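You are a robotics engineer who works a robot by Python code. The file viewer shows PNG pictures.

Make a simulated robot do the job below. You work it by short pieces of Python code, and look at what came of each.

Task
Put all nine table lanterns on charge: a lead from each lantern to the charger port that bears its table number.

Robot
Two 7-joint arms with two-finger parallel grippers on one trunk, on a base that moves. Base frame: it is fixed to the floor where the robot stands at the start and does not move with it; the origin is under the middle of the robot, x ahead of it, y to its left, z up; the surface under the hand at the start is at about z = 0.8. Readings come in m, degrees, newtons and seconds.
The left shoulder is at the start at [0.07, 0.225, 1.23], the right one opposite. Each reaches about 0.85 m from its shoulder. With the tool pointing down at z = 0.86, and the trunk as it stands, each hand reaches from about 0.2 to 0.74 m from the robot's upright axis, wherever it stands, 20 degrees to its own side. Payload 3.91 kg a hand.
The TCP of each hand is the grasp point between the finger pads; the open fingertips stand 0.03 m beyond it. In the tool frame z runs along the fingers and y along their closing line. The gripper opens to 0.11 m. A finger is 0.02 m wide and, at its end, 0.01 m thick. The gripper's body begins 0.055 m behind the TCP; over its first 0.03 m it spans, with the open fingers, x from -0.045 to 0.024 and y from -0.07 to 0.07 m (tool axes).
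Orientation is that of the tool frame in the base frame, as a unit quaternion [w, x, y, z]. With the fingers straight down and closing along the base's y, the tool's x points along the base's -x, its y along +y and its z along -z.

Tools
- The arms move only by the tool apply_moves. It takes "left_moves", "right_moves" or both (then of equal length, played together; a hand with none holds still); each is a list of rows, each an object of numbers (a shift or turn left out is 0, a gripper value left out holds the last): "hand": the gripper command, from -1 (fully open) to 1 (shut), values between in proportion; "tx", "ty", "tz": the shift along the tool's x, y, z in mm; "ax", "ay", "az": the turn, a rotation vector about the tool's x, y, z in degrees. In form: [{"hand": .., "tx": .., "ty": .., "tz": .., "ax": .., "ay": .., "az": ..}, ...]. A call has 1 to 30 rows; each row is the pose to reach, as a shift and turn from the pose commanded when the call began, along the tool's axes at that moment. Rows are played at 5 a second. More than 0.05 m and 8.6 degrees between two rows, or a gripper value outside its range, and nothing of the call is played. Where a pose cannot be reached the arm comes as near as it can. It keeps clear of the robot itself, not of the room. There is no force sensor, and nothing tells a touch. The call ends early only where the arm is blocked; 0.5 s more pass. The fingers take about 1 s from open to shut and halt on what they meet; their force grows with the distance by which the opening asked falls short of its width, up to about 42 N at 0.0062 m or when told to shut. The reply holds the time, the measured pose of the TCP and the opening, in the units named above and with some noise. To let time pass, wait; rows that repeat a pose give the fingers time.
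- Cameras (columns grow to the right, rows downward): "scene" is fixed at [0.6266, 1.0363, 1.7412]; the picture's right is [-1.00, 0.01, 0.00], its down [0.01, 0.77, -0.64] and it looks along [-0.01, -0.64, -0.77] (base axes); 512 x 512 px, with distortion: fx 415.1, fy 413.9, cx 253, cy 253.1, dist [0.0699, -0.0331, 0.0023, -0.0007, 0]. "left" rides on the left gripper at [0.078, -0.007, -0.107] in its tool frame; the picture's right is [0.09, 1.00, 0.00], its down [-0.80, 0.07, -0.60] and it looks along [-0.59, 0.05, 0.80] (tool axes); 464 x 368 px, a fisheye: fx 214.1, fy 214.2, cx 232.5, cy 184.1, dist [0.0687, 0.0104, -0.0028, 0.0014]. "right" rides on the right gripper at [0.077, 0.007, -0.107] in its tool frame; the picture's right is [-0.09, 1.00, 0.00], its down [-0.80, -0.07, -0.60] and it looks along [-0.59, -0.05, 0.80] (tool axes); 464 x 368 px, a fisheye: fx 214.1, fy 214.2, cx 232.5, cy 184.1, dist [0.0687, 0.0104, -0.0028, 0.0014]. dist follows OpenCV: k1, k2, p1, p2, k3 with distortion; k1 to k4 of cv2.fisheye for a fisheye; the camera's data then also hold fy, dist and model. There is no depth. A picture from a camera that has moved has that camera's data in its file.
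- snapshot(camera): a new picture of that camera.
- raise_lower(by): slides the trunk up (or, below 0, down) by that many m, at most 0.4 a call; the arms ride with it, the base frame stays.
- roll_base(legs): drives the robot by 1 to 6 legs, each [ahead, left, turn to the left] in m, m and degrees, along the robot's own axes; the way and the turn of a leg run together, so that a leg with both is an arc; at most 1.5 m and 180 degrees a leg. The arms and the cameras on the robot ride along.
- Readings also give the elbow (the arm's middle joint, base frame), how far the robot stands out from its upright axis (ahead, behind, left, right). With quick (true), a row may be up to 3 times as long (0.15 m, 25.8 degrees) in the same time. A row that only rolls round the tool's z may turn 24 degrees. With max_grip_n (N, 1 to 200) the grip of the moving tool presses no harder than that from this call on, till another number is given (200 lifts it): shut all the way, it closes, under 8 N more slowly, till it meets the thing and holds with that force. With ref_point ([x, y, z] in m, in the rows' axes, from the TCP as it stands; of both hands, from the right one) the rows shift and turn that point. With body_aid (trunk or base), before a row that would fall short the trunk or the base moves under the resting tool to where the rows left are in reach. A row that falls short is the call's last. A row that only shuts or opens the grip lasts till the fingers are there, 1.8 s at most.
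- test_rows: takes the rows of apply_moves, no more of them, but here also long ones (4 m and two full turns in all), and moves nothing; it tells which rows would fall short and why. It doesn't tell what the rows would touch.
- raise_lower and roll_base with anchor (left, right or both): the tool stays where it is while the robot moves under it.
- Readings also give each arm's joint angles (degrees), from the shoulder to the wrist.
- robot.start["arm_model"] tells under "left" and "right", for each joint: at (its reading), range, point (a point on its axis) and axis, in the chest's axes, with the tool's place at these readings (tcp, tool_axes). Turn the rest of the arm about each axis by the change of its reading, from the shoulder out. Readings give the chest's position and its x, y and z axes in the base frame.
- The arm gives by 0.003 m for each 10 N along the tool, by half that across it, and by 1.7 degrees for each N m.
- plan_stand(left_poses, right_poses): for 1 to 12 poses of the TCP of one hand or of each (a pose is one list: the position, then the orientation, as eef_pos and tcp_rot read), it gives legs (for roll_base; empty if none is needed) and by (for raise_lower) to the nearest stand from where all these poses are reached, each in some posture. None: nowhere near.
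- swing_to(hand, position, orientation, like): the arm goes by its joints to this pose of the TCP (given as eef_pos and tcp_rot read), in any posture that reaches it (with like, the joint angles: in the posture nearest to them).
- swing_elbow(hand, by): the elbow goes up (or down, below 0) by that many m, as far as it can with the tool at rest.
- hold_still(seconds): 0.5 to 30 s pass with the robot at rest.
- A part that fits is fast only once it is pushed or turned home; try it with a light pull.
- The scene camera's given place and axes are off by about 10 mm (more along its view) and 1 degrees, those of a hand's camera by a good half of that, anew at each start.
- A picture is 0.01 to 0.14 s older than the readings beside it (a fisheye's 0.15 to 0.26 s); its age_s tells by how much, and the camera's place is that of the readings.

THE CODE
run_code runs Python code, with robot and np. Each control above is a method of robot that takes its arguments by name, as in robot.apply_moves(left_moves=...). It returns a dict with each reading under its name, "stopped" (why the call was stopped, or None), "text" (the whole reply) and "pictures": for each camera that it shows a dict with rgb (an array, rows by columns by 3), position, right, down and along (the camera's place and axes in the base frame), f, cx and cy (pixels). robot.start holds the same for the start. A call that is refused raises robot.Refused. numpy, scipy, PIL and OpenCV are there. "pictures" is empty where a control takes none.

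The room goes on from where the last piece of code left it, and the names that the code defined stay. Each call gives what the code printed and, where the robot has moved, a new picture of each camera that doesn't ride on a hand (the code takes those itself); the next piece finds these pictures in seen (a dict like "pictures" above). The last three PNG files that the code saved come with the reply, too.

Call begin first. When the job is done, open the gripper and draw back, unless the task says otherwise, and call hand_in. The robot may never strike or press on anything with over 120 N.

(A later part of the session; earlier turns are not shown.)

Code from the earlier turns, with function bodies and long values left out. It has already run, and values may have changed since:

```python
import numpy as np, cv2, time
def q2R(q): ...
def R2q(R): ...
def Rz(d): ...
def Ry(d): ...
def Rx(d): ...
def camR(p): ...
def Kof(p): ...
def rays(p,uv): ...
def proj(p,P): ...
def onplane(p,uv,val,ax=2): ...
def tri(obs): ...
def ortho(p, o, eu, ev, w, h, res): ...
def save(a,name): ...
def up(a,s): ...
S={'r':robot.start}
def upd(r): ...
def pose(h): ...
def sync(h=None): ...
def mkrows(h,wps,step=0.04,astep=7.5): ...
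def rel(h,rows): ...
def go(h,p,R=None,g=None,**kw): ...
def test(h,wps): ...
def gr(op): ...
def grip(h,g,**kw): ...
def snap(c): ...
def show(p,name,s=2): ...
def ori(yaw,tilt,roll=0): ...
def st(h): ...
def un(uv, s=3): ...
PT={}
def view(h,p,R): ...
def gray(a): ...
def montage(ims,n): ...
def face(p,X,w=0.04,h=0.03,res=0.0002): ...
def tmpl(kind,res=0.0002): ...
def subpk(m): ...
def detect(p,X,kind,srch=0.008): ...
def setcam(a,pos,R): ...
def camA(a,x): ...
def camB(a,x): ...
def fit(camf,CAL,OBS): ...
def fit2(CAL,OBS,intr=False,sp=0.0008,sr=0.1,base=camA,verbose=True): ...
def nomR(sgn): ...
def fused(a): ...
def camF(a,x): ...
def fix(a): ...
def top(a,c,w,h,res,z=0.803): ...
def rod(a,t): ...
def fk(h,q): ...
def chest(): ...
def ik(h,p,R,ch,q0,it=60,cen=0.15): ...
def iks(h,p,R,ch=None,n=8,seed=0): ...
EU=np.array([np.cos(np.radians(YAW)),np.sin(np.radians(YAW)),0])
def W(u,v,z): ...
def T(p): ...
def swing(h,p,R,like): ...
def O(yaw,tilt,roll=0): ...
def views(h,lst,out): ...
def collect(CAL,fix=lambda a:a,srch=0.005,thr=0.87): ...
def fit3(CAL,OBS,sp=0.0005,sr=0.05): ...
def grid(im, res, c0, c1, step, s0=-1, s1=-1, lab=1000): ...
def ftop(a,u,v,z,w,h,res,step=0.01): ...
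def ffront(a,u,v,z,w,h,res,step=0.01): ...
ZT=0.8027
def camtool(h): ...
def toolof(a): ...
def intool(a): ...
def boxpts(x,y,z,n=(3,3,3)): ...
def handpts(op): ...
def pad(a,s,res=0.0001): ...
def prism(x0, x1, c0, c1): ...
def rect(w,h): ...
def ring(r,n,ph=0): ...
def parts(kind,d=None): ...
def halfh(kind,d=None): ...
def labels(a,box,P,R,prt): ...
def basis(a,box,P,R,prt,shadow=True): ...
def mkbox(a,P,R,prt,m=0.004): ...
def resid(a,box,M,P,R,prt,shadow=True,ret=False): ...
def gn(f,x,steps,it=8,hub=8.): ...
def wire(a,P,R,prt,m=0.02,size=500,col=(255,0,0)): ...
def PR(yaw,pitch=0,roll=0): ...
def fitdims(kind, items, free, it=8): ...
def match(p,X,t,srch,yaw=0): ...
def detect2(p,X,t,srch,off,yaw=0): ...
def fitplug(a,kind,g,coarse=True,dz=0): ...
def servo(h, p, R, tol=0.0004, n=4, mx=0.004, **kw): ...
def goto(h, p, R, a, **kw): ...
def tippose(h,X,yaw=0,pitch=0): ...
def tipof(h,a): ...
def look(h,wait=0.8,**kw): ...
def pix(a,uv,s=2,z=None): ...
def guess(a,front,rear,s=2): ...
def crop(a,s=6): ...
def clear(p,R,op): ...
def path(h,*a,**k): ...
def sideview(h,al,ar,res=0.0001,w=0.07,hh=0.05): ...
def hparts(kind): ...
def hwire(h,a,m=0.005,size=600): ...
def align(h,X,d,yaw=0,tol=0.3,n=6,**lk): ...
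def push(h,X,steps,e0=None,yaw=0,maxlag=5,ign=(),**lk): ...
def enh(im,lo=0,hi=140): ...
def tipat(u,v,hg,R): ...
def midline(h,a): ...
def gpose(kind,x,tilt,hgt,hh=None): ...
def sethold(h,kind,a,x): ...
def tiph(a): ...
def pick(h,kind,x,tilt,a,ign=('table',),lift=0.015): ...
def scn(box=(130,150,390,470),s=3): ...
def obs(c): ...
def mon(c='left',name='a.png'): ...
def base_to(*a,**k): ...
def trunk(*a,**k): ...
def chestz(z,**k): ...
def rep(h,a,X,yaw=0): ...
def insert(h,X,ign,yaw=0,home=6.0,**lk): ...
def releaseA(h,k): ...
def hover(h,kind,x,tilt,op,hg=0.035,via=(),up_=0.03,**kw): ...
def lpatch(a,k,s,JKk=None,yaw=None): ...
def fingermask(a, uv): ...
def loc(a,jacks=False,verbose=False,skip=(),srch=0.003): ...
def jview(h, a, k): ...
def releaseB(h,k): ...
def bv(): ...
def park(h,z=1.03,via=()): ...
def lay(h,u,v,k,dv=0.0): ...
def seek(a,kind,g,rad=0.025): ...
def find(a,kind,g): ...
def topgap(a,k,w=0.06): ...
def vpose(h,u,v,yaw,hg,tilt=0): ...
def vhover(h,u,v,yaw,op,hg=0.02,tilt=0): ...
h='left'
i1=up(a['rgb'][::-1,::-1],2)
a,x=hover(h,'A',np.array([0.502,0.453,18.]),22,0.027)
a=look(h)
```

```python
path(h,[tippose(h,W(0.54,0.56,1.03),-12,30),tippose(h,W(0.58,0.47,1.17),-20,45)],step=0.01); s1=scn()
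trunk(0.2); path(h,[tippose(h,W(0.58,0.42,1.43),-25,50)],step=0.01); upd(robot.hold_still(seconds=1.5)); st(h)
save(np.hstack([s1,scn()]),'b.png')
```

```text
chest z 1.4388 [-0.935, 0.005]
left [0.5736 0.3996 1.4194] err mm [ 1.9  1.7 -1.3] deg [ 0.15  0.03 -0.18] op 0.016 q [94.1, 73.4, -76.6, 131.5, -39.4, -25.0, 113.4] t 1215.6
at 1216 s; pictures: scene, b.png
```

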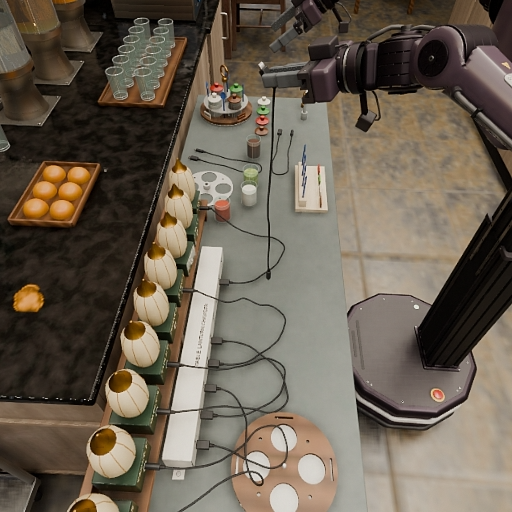

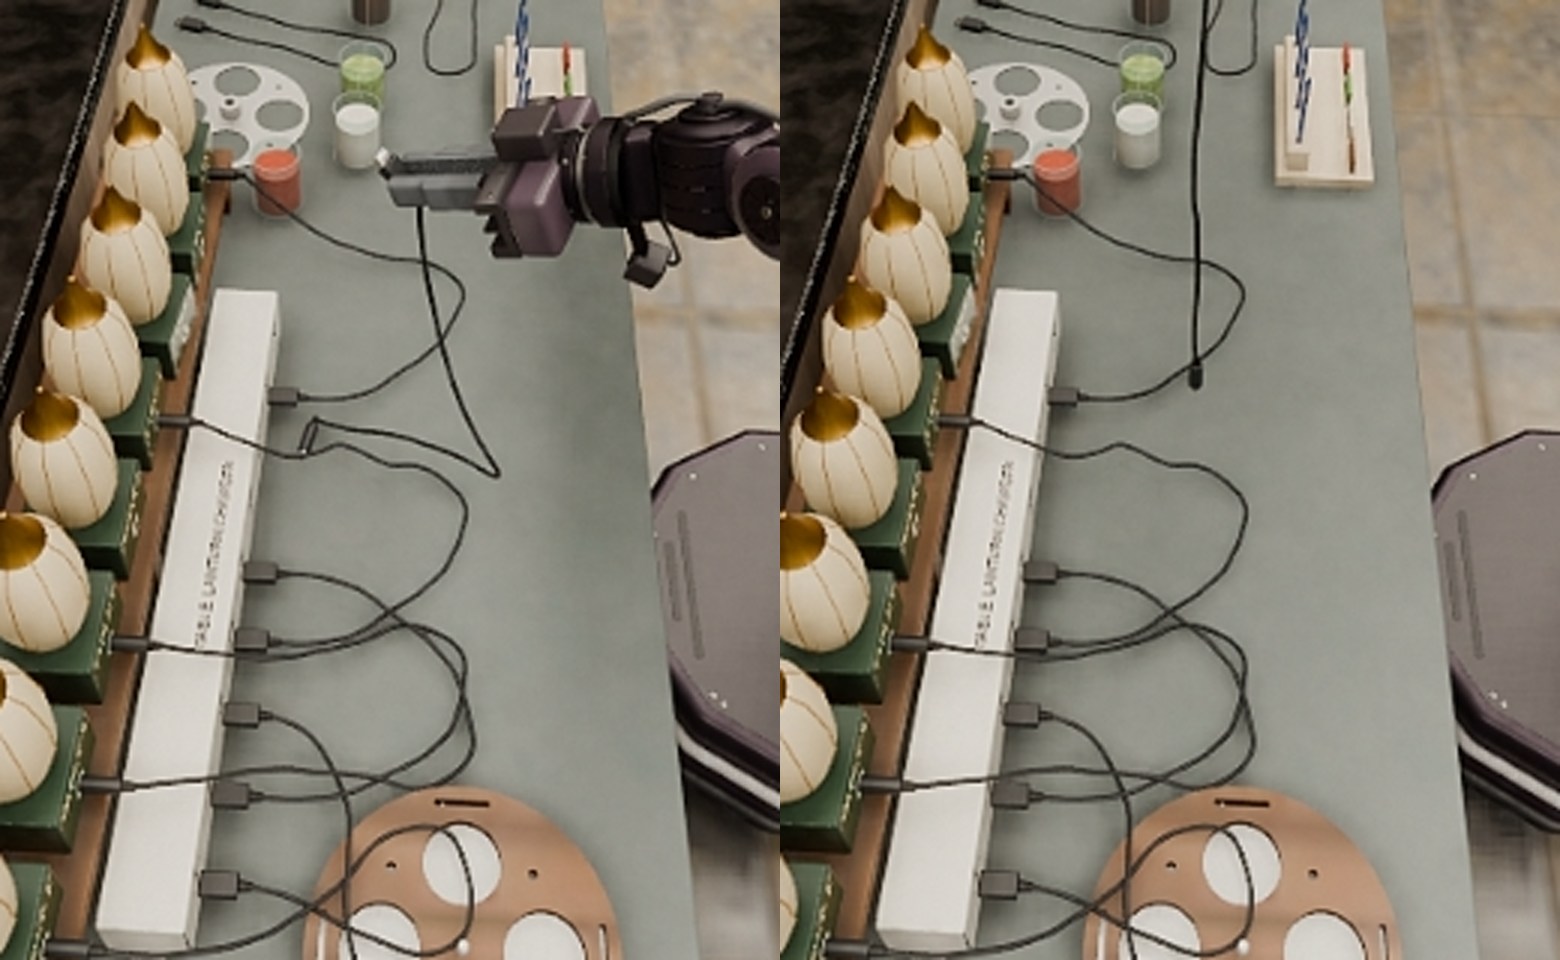

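```python
base_to(-0.10,0.42)
path(h,[tippose(h,W(0.485,0.66,1.43),-20,45),tippose(h,W(0.485,0.66,1.40),-20,45)],step=0.01); upd(robot.hold_still(seconds=2.5))
path(h,[tippose(h,W(0.485,0.66,1.362),-20,45),tippose(h,W(0.485,0.60,1.33),-20,45),tippose(h,W(0.49,0.56,1.26),-15,38),tippose(h,W(0.495,0.51,1.17),-10,28)],step=0.012)
chestz(1.33); st(h); s1=scn()
path(h,[tippose(h,W(0.48,0.44,1.06),-5,15)],step=0.012); base_to(0,0.36); chestz(1.23)
path(h,[tippose(h,W(0.62,0.455,0.90),0,5)],step=0.012); st(h)
a=look(h); save(np.hstack([s1,scn()]),'a.png'); save(up(a['rgb'][::-1,::-1],2),'b.png')
```

```text
base [-0.0985  0.4191] -0.05
chest z 1.3297 [-0.822, 0.118]
left [0.4882 0.4844 1.0665] err mm [0. 0. 0.] deg [0. 0. 0.] op 0.016 q [75.7, 47.4, -90.0, 116.0, -44.2, -51.2, 124.6] t 1235.1
base [-0.0044  0.3637] -0.25
chest z 1.2322 [-0.726, 0.214]
left [0.6156 0.4134 0.9238] err mm [0.9 1.1 1. ] deg [ 0.09 -0.15  0.19] op 0.016 q [77.5, 29.7, -84.6, 89.5, -72.9, -33.6, 143.2] t 1245.2
at 1246 s; pictures: scene, a.png, b.png
```

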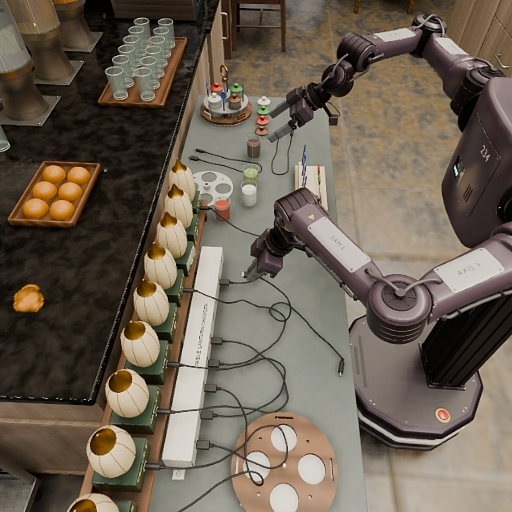

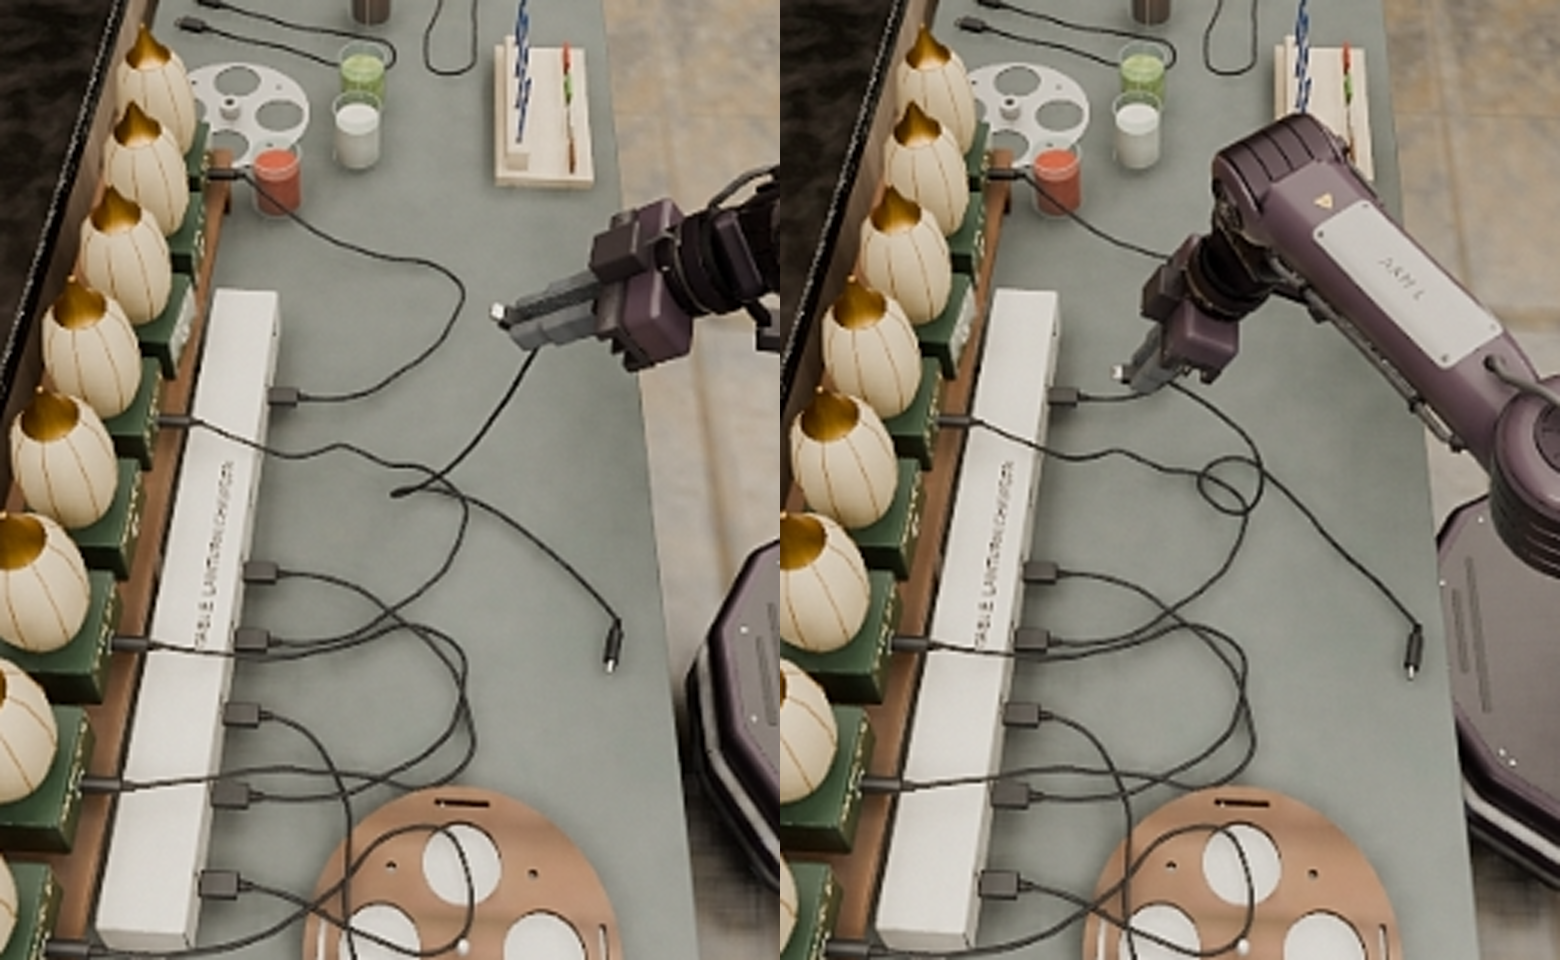

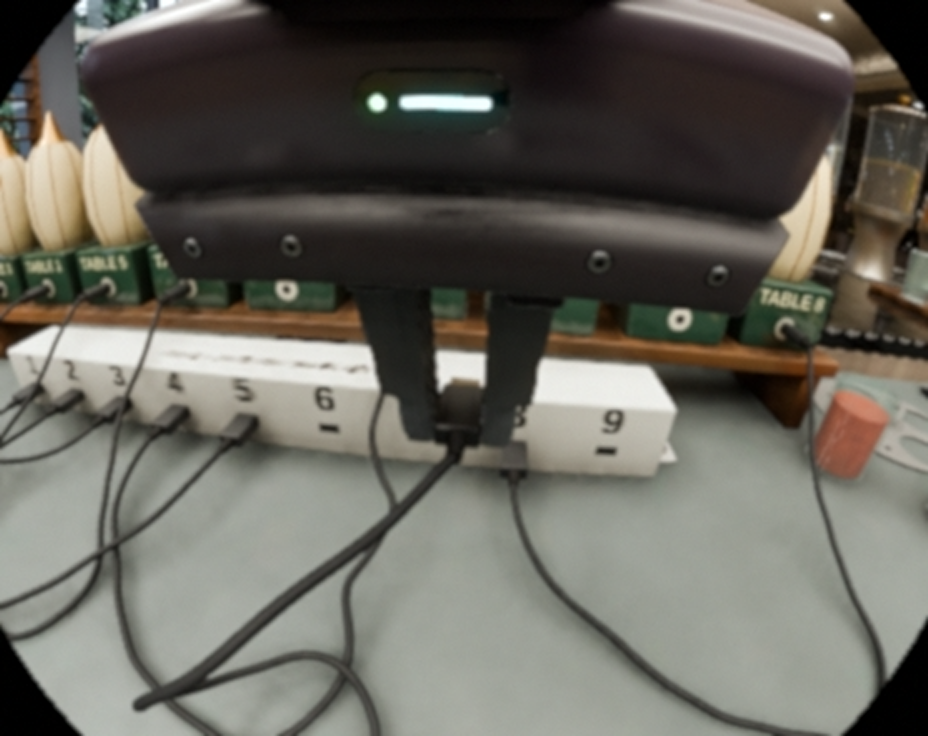

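```python
k=7; v=T(PT[k])[1]
path(h,[tippose(h,W(0.668,0.463,0.87)),tippose(h,W(0.668,0.465,0.8227)),tippose(h,PT[k]-EU*0.014)],step=0.008)
a=look(h,verbose=True); rep(h,a,PT[k]); st(h)
save(np.hstack([hwire(h,a,0.01,736),up(a['rgb'][::-1,::-1],2)]),'b.png'); save(scn(),'a.png')
```

```text
loc {'d4': 0.13, 'd5': 0.1, 'p6': 0.07, 'd6': 0.11, 'd8': 0.13, 'p9': 0.06, 'd9': 0.17} [-0.46  0.38  0.11]
tip [-13.6    0.26  -0.17] rot [0.2 0.1 0.1] op 0.016 n 7
left [0.6721 0.4412 0.8477] err mm [ 1.1  0.2 -0.9] deg [0.2 0.  0. ] op 0.016 q [73.7, 24.7, -88.2, 67.1, -61.4, -25.4, 125.5] t 1250.6
at 1252 s; pictures: scene, b.png, a.png
```

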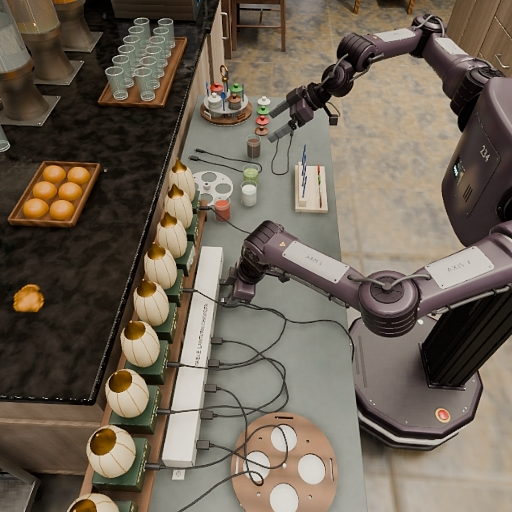

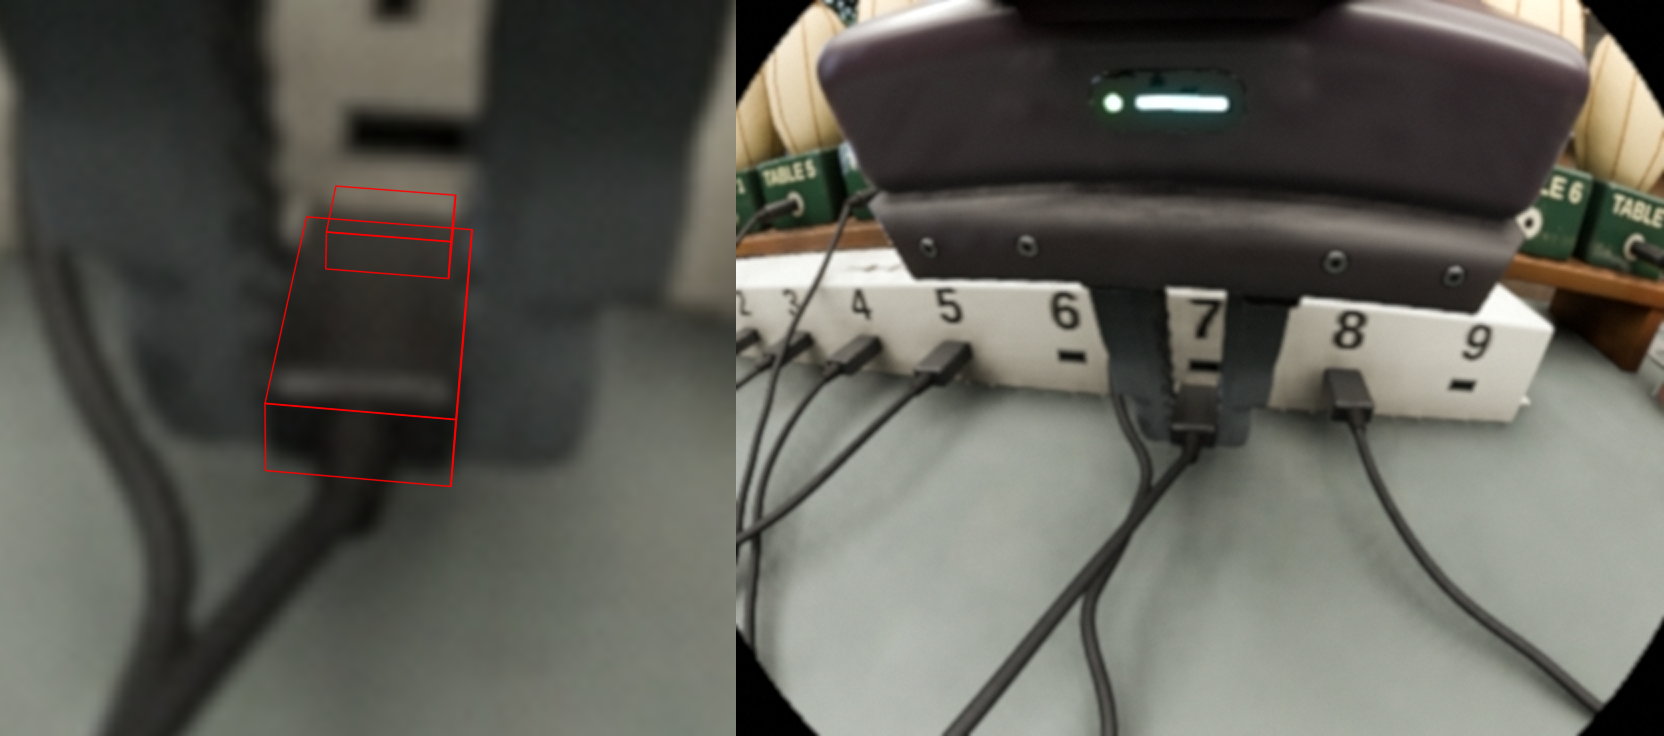

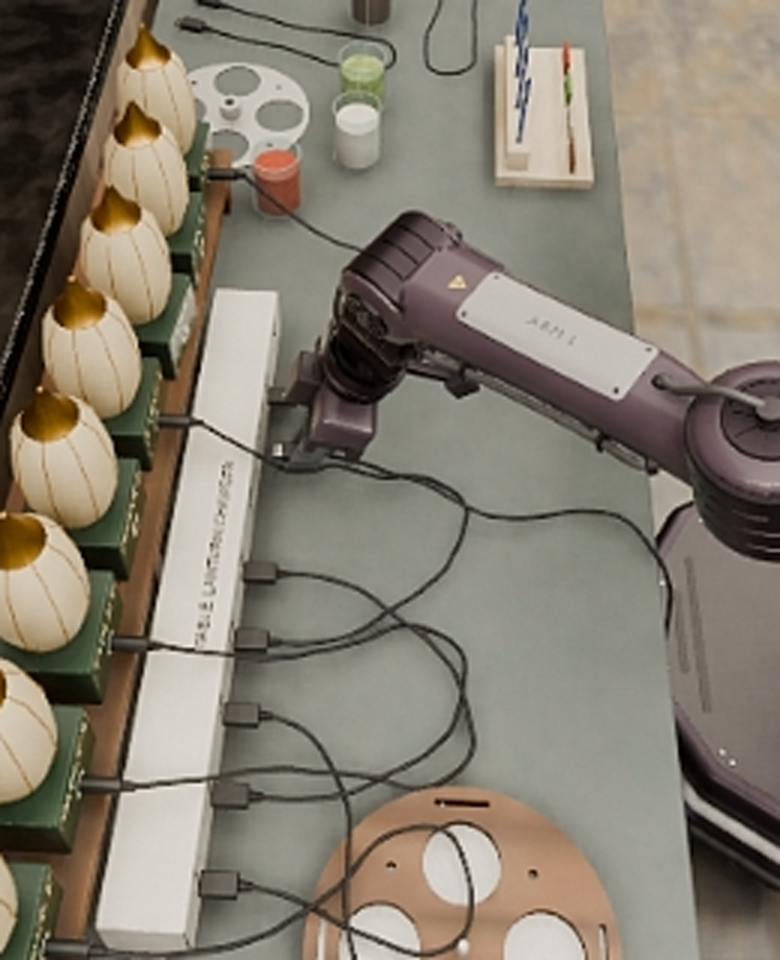

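```python
ok=insert(h,PT[k],('charger',),home=5)
if ok: releaseA(h,k)
save(scn(),'a.png')
```

```text
tip [-13.61   0.25  -0.2 ] rot [0.2 0.1 0.1] op 0.016 n 7
tip [-3.91  0.17 -0.15] rot [0.1 0.1 0. ] op 0.016 n 7
tip [-1.5   0.19  0.29] rot [0.1 0.2 0. ] op 0.016 n 7    lag 0.6
tip [ 0.21 -0.13  0.26] rot [0.2 0.2 0.1] op 0.016 n 7    lag 1.38
tip [ 1.29 -0.14  0.26] rot [0.2 0.4 0. ] op 0.016 n 7    lag 2.8
tip [ 4.19 -0.09  0.25] rot [ 0.2  0.3 -0.1] op 0.016 n 7    lag 2.4
tip [ 5.48 -0.16  0.25] rot [ 0.2  0.4 -0.1] op 0.016 n 7    lag 2.72
tip [ 6.14 -0.18  0.22] rot [ 0.3  0.5 -0. ] op 0.016 n 7    lag 3.65
tip [ 6.13 -0.19  0.2 ] rot [ 0.3  0.9 -0.1] op 0.016 n 7    lag 5.26
tip [ 6.18 -0.18  0.2 ] rot [ 0.3  0.8 -0.2] op 0.016 n 7    lag 6.81
tip [ 6.22 -0.19  0.21] rot [ 0.2  0.1 -0. ] op 0.016 n 7    lag 0.26
tip [ 6.16 -0.2   0.21] rot [0.1 0.  0. ] op 0.016 n 7    lag -1.28
tip [ 6.2  -0.23  0.2 ] rot [0.1 0.1 0. ] op 0.016 n 7    lag 0.48
home depth 6.18 gave on pull 0.02 now [ 6.2  -0.23  0.2 ]
at 1272 s; pictures: scene, c.png, a.png
```

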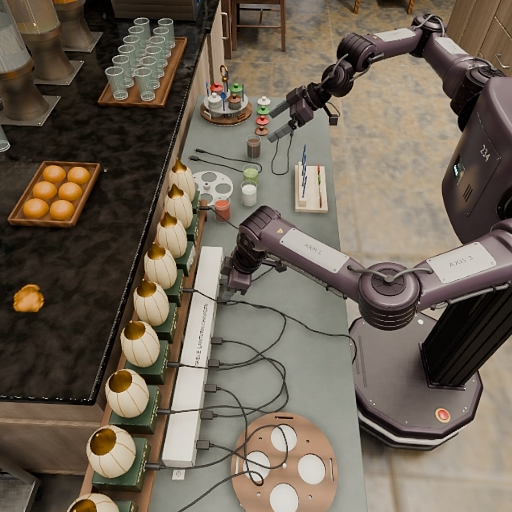

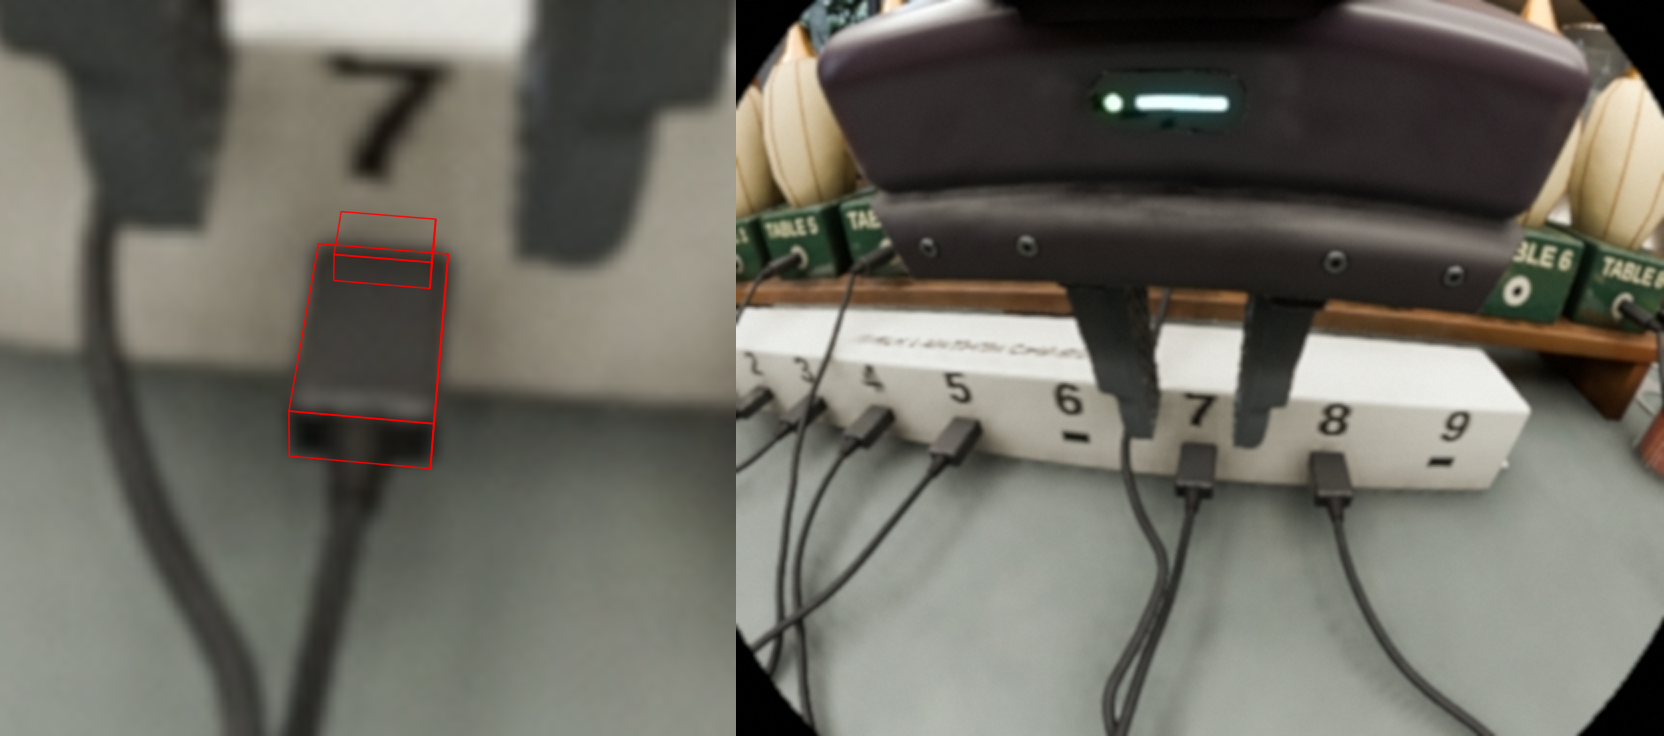

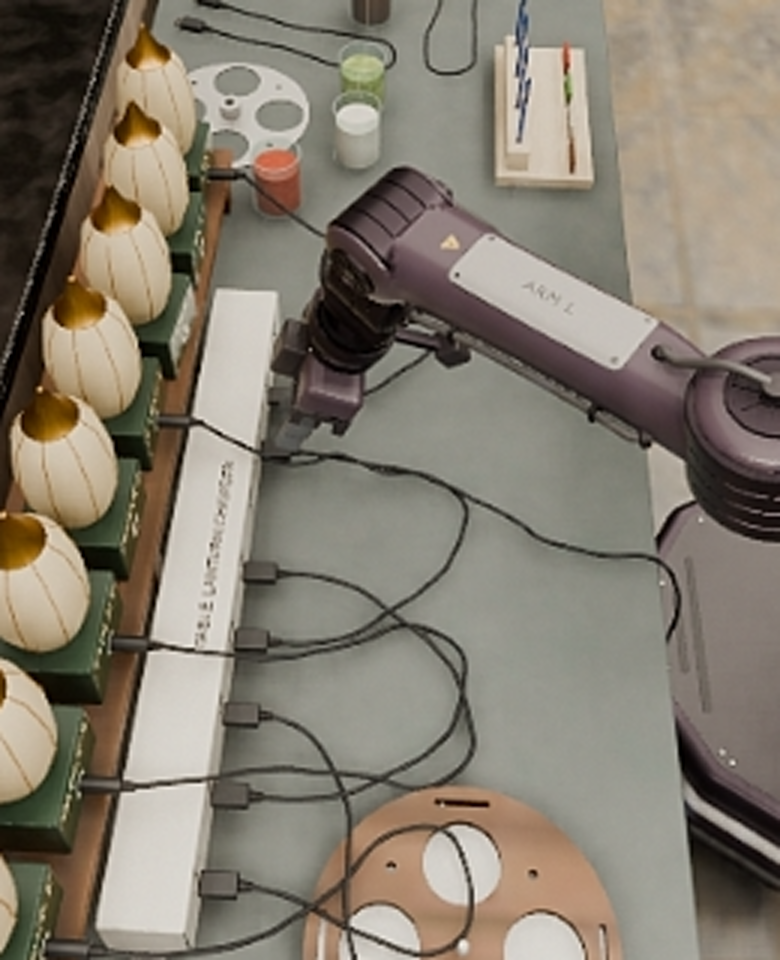

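```python
path(h,[(W(0.60,0.50,0.97),O(0,20))]); base_to(-0.09,0.38)
path(h,[vpose(h,0.37,0.587,-10,0.10,8)])
a=vhover(h,0.36,0.587,-8,0.024,0.03,5); save(scn(),'a.png')
```

```text
base [-0.088   0.3749] 0.05
left [0.3981 0.5609 0.8587] err mm [-0.1  0.6 -1.3] deg [ 0.07  0.04 -0.01] op 0.0236 q [90.4, 49.9, -110.6, 108.7, -67.3, -10.1, 139.0] t 1279.8
at 1280 s; pictures: scene, b.png, a.png
```

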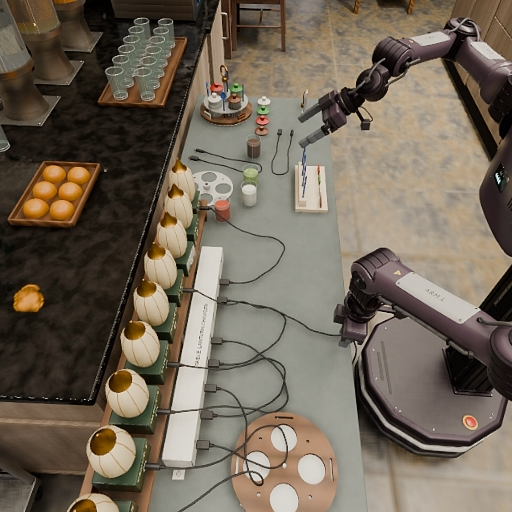

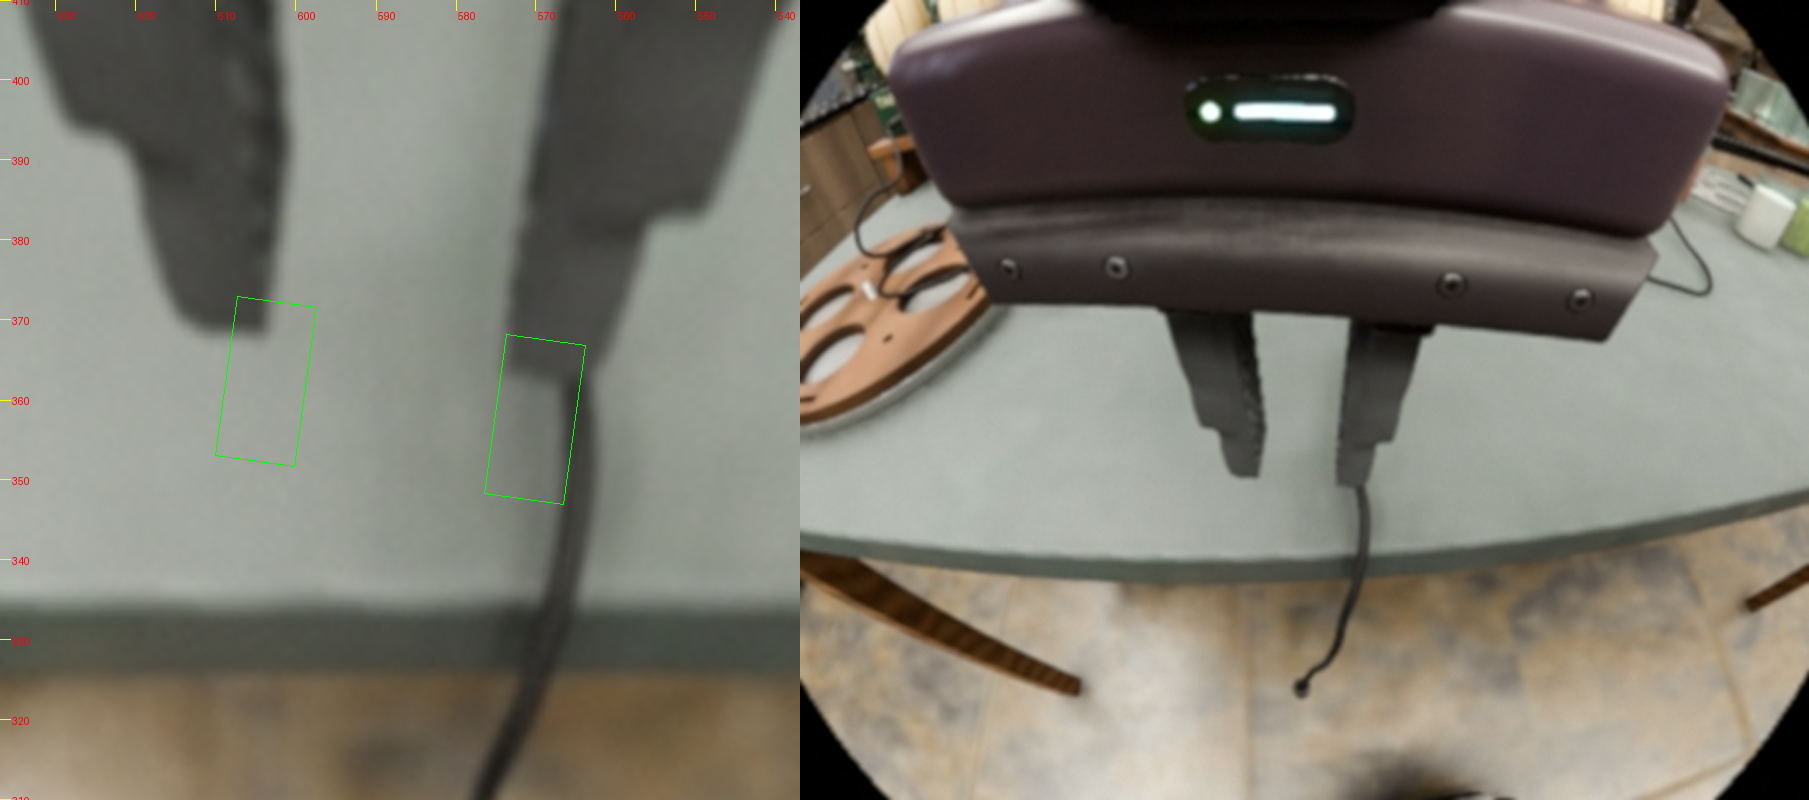

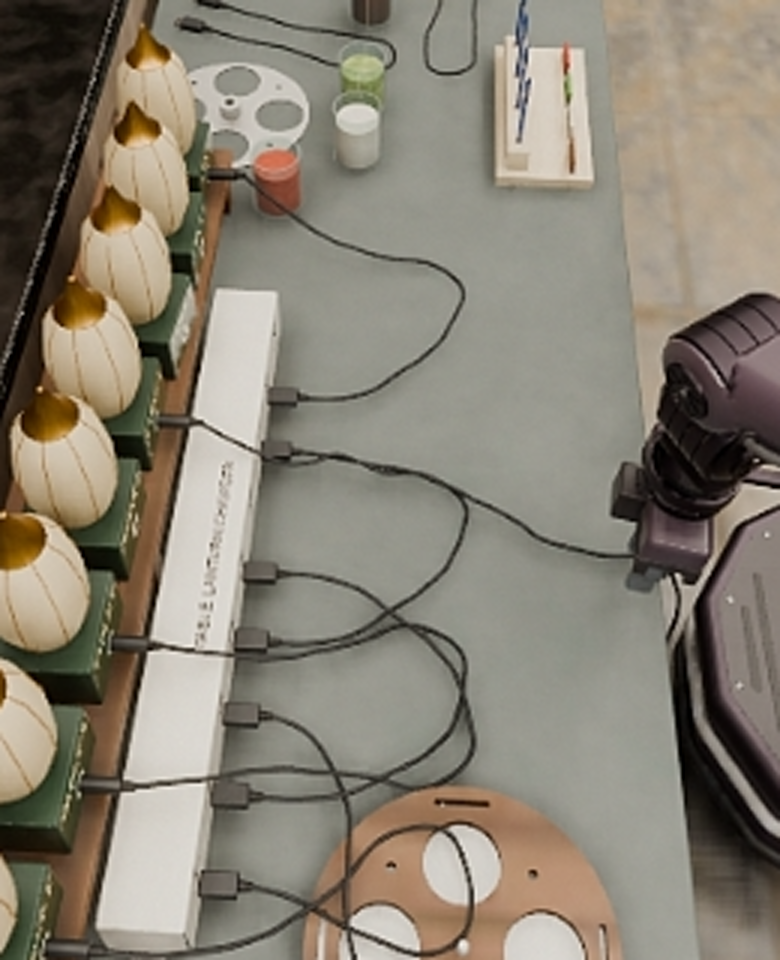

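```python
path(h,[vpose(h,0.352,0.566,0,0.03,5)]); a=look(h); i1=up(a['rgb'][::-1,::-1],2)
go(h,*vpose(h,0.352,0.566,0,0.0005,5),mg=0.0005,ign=('table',)); a=look(h); print(tiph(a)); i2=up(a['rgb'][::-1,::-1],2)
grip(h,1); op=S['r'][h+'_opening']; print(op)
save(np.hstack([i1,i2]),'b.png')
if op>0.0015:
    path(h,[vpose(h,0.355,0.566,0,0.06,5),vpose(h,0.385,0.56,0,0.14,10),vpose(h,0.43,0.555,-15,0.20,15),vpose(h,0.49,0.55,-50,0.235,15)],step=0.01,mg=0.0005,ign=('table',)); a=look(h); st(h)
    save(np.hstack([scn(),cv2.resize(up(a['rgb'][::-1,::-1],2),(1210,960))]),'a.png')
```

```text
-0.00023881840989714576
0.0022
left [0.5213 0.5206 1.0634] err mm [-1.9  1.  -0.8] deg [ 0.15 -0.05 -0.05] op 0.0021 q [114.9, 40.5, -109.8, 89.9, -70.9, 18.6, 91.5] t 1293.2
at 1294 s; pictures: scene, b.png, a.png
```

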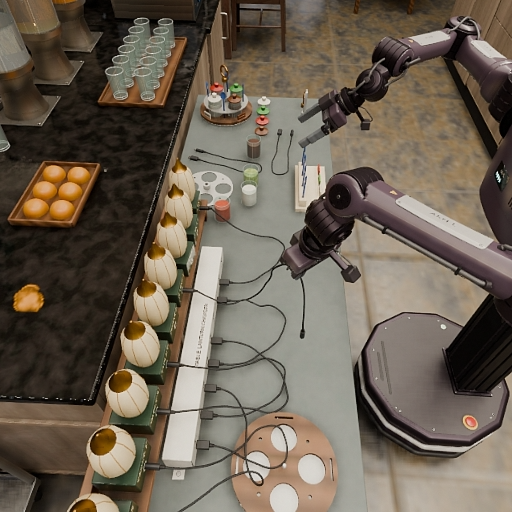

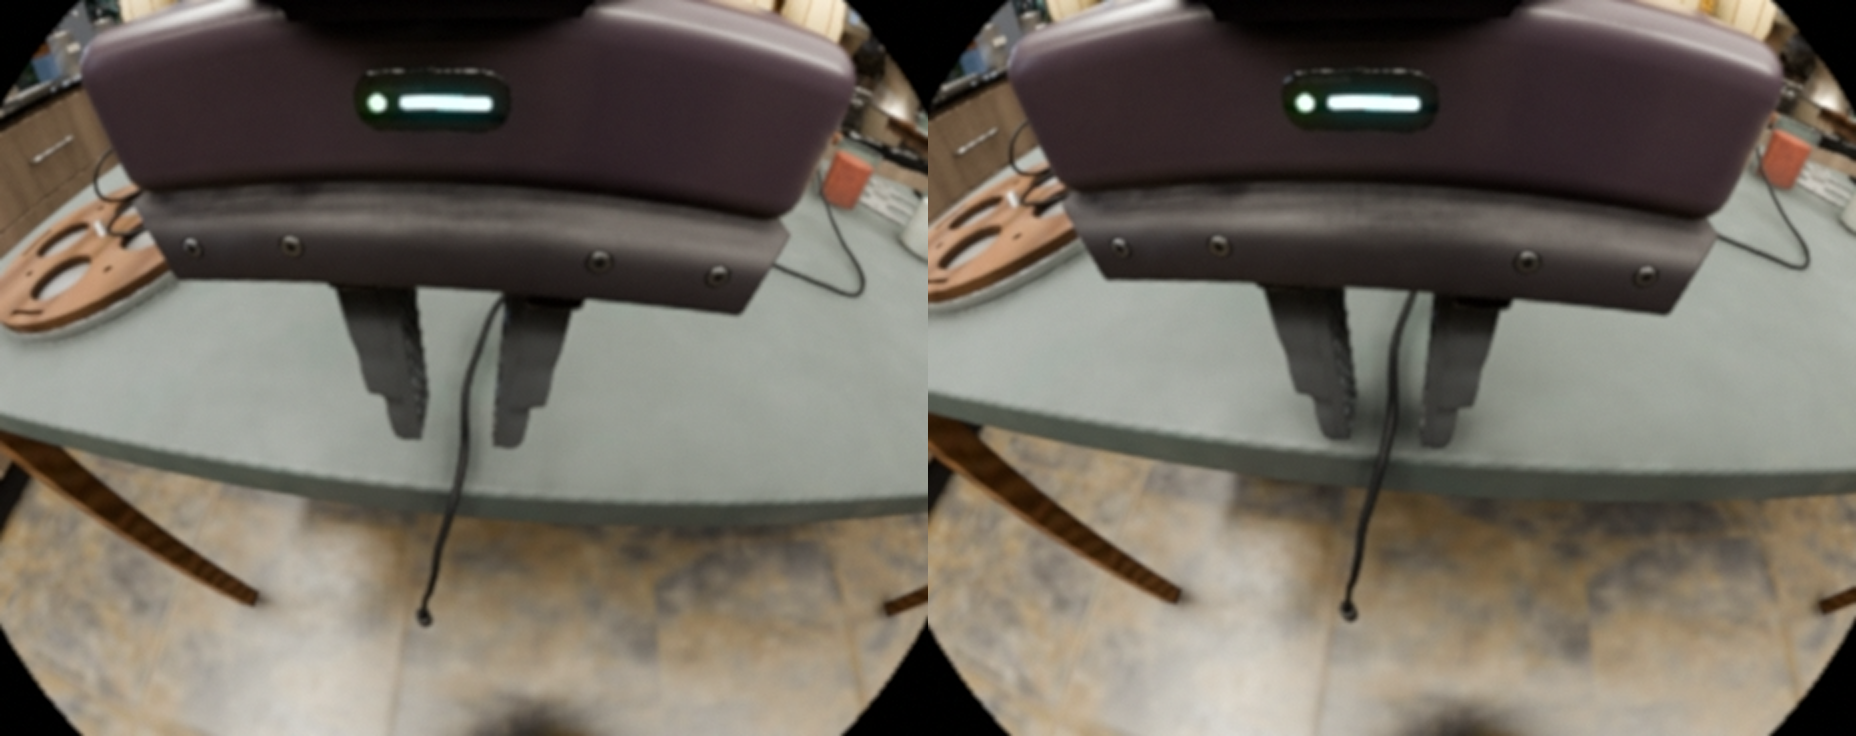

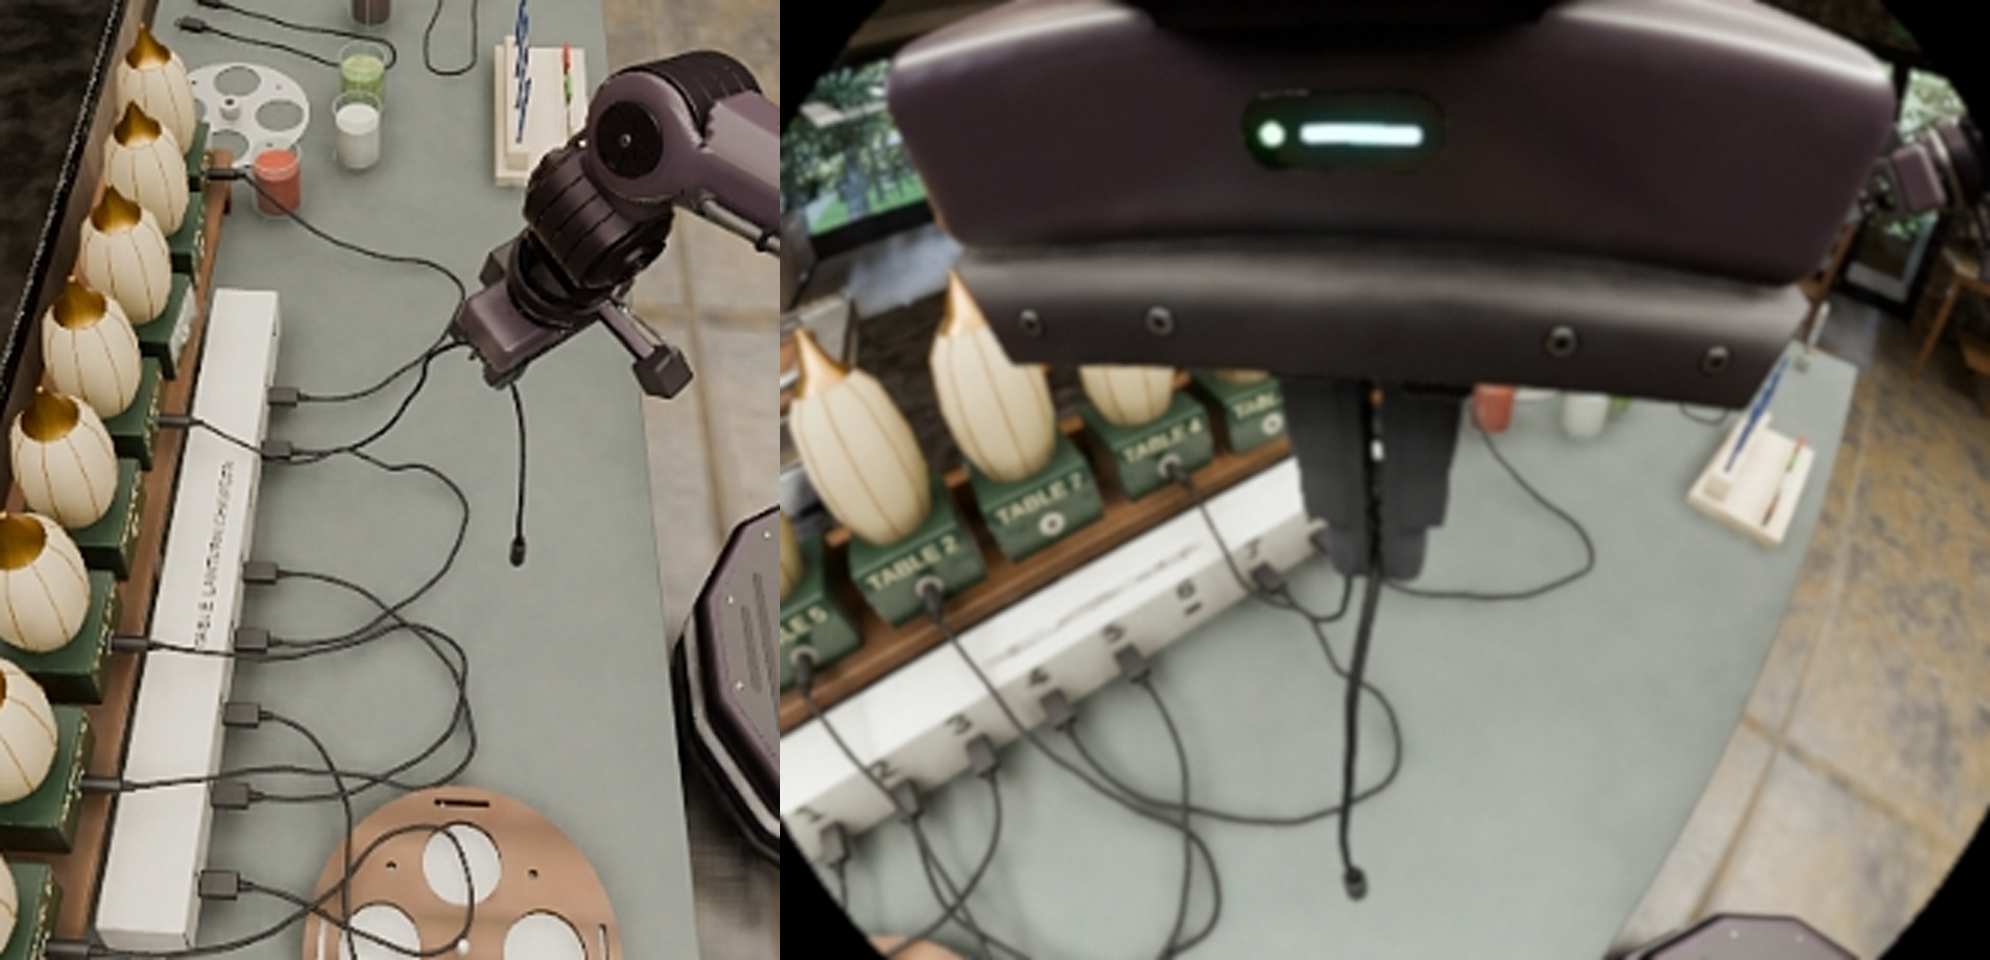

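```python
path(h,[vpose(h,0.505,0.56,-100,0.235,10)],step=0.01); upd(robot.hold_still(seconds=1))
path(h,[vpose(h,0.505,0.56,-105,0.20,10),vpose(h,0.485,0.50,-110,0.14,8),vpose(h,0.465,0.455,-115,0.06,5),vpose(h,0.455,0.43,-120,0.004,5)],step=0.008,mg=0.001,ign=('table',)); a=look(h); st(h)
save(np.hstack([scn(),cv2.resize(up(a['rgb'][::-1,::-1],2),(1210,960))]),'a.png')
```

```text
left [0.4852 0.398  0.8343] err mm [-0.1 -1.   0.3] deg [-0.44 -0.04  0.07] op 0.0021 q [94.3, 9.0, -125.9, 70.0, -54.2, 19.5, 35.1] t 1305.4
at 1305 s; pictures: scene, a.png
```

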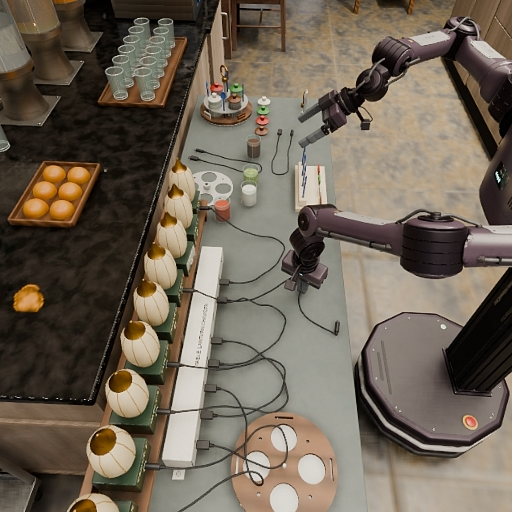

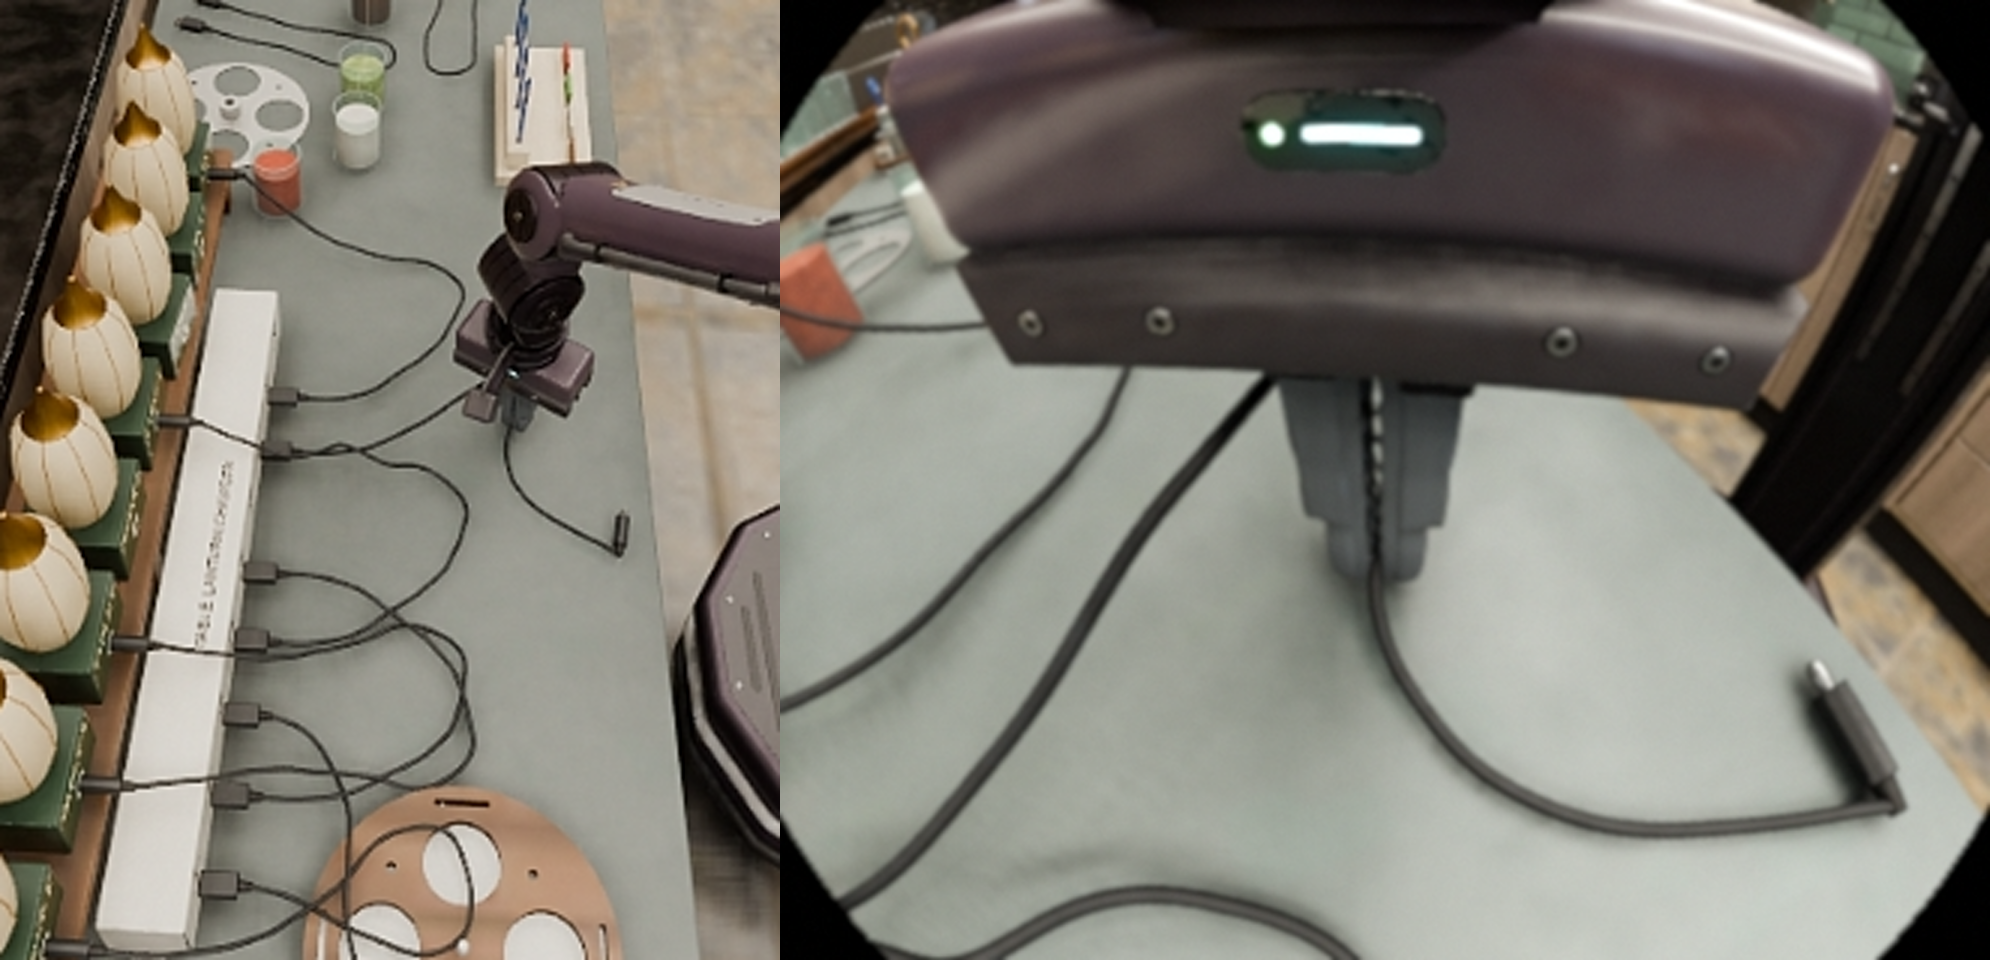

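```python
path(h,[vpose(h,0.455,0.43,-120,0.012,5),vpose(h,0.525,0.445,-130,0.012,5),vpose(h,0.525,0.445,-130,0.002,5)],step=0.006,mg=0.0005,ign=('table',))
ims=[scn()[200:750,150:780]]
for op in (0.010,0.025):
    grip(h,gr(op)); upd(robot.hold_still(seconds=0.5)); ims.append(scn()[200:750,150:780])
a=look(h); save(np.hstack(ims),'a.png'); save(up(a['rgb'][::-1,::-1],2),'b.png')
```

```text
at 1322 s; pictures: scene, a.png, b.png
```

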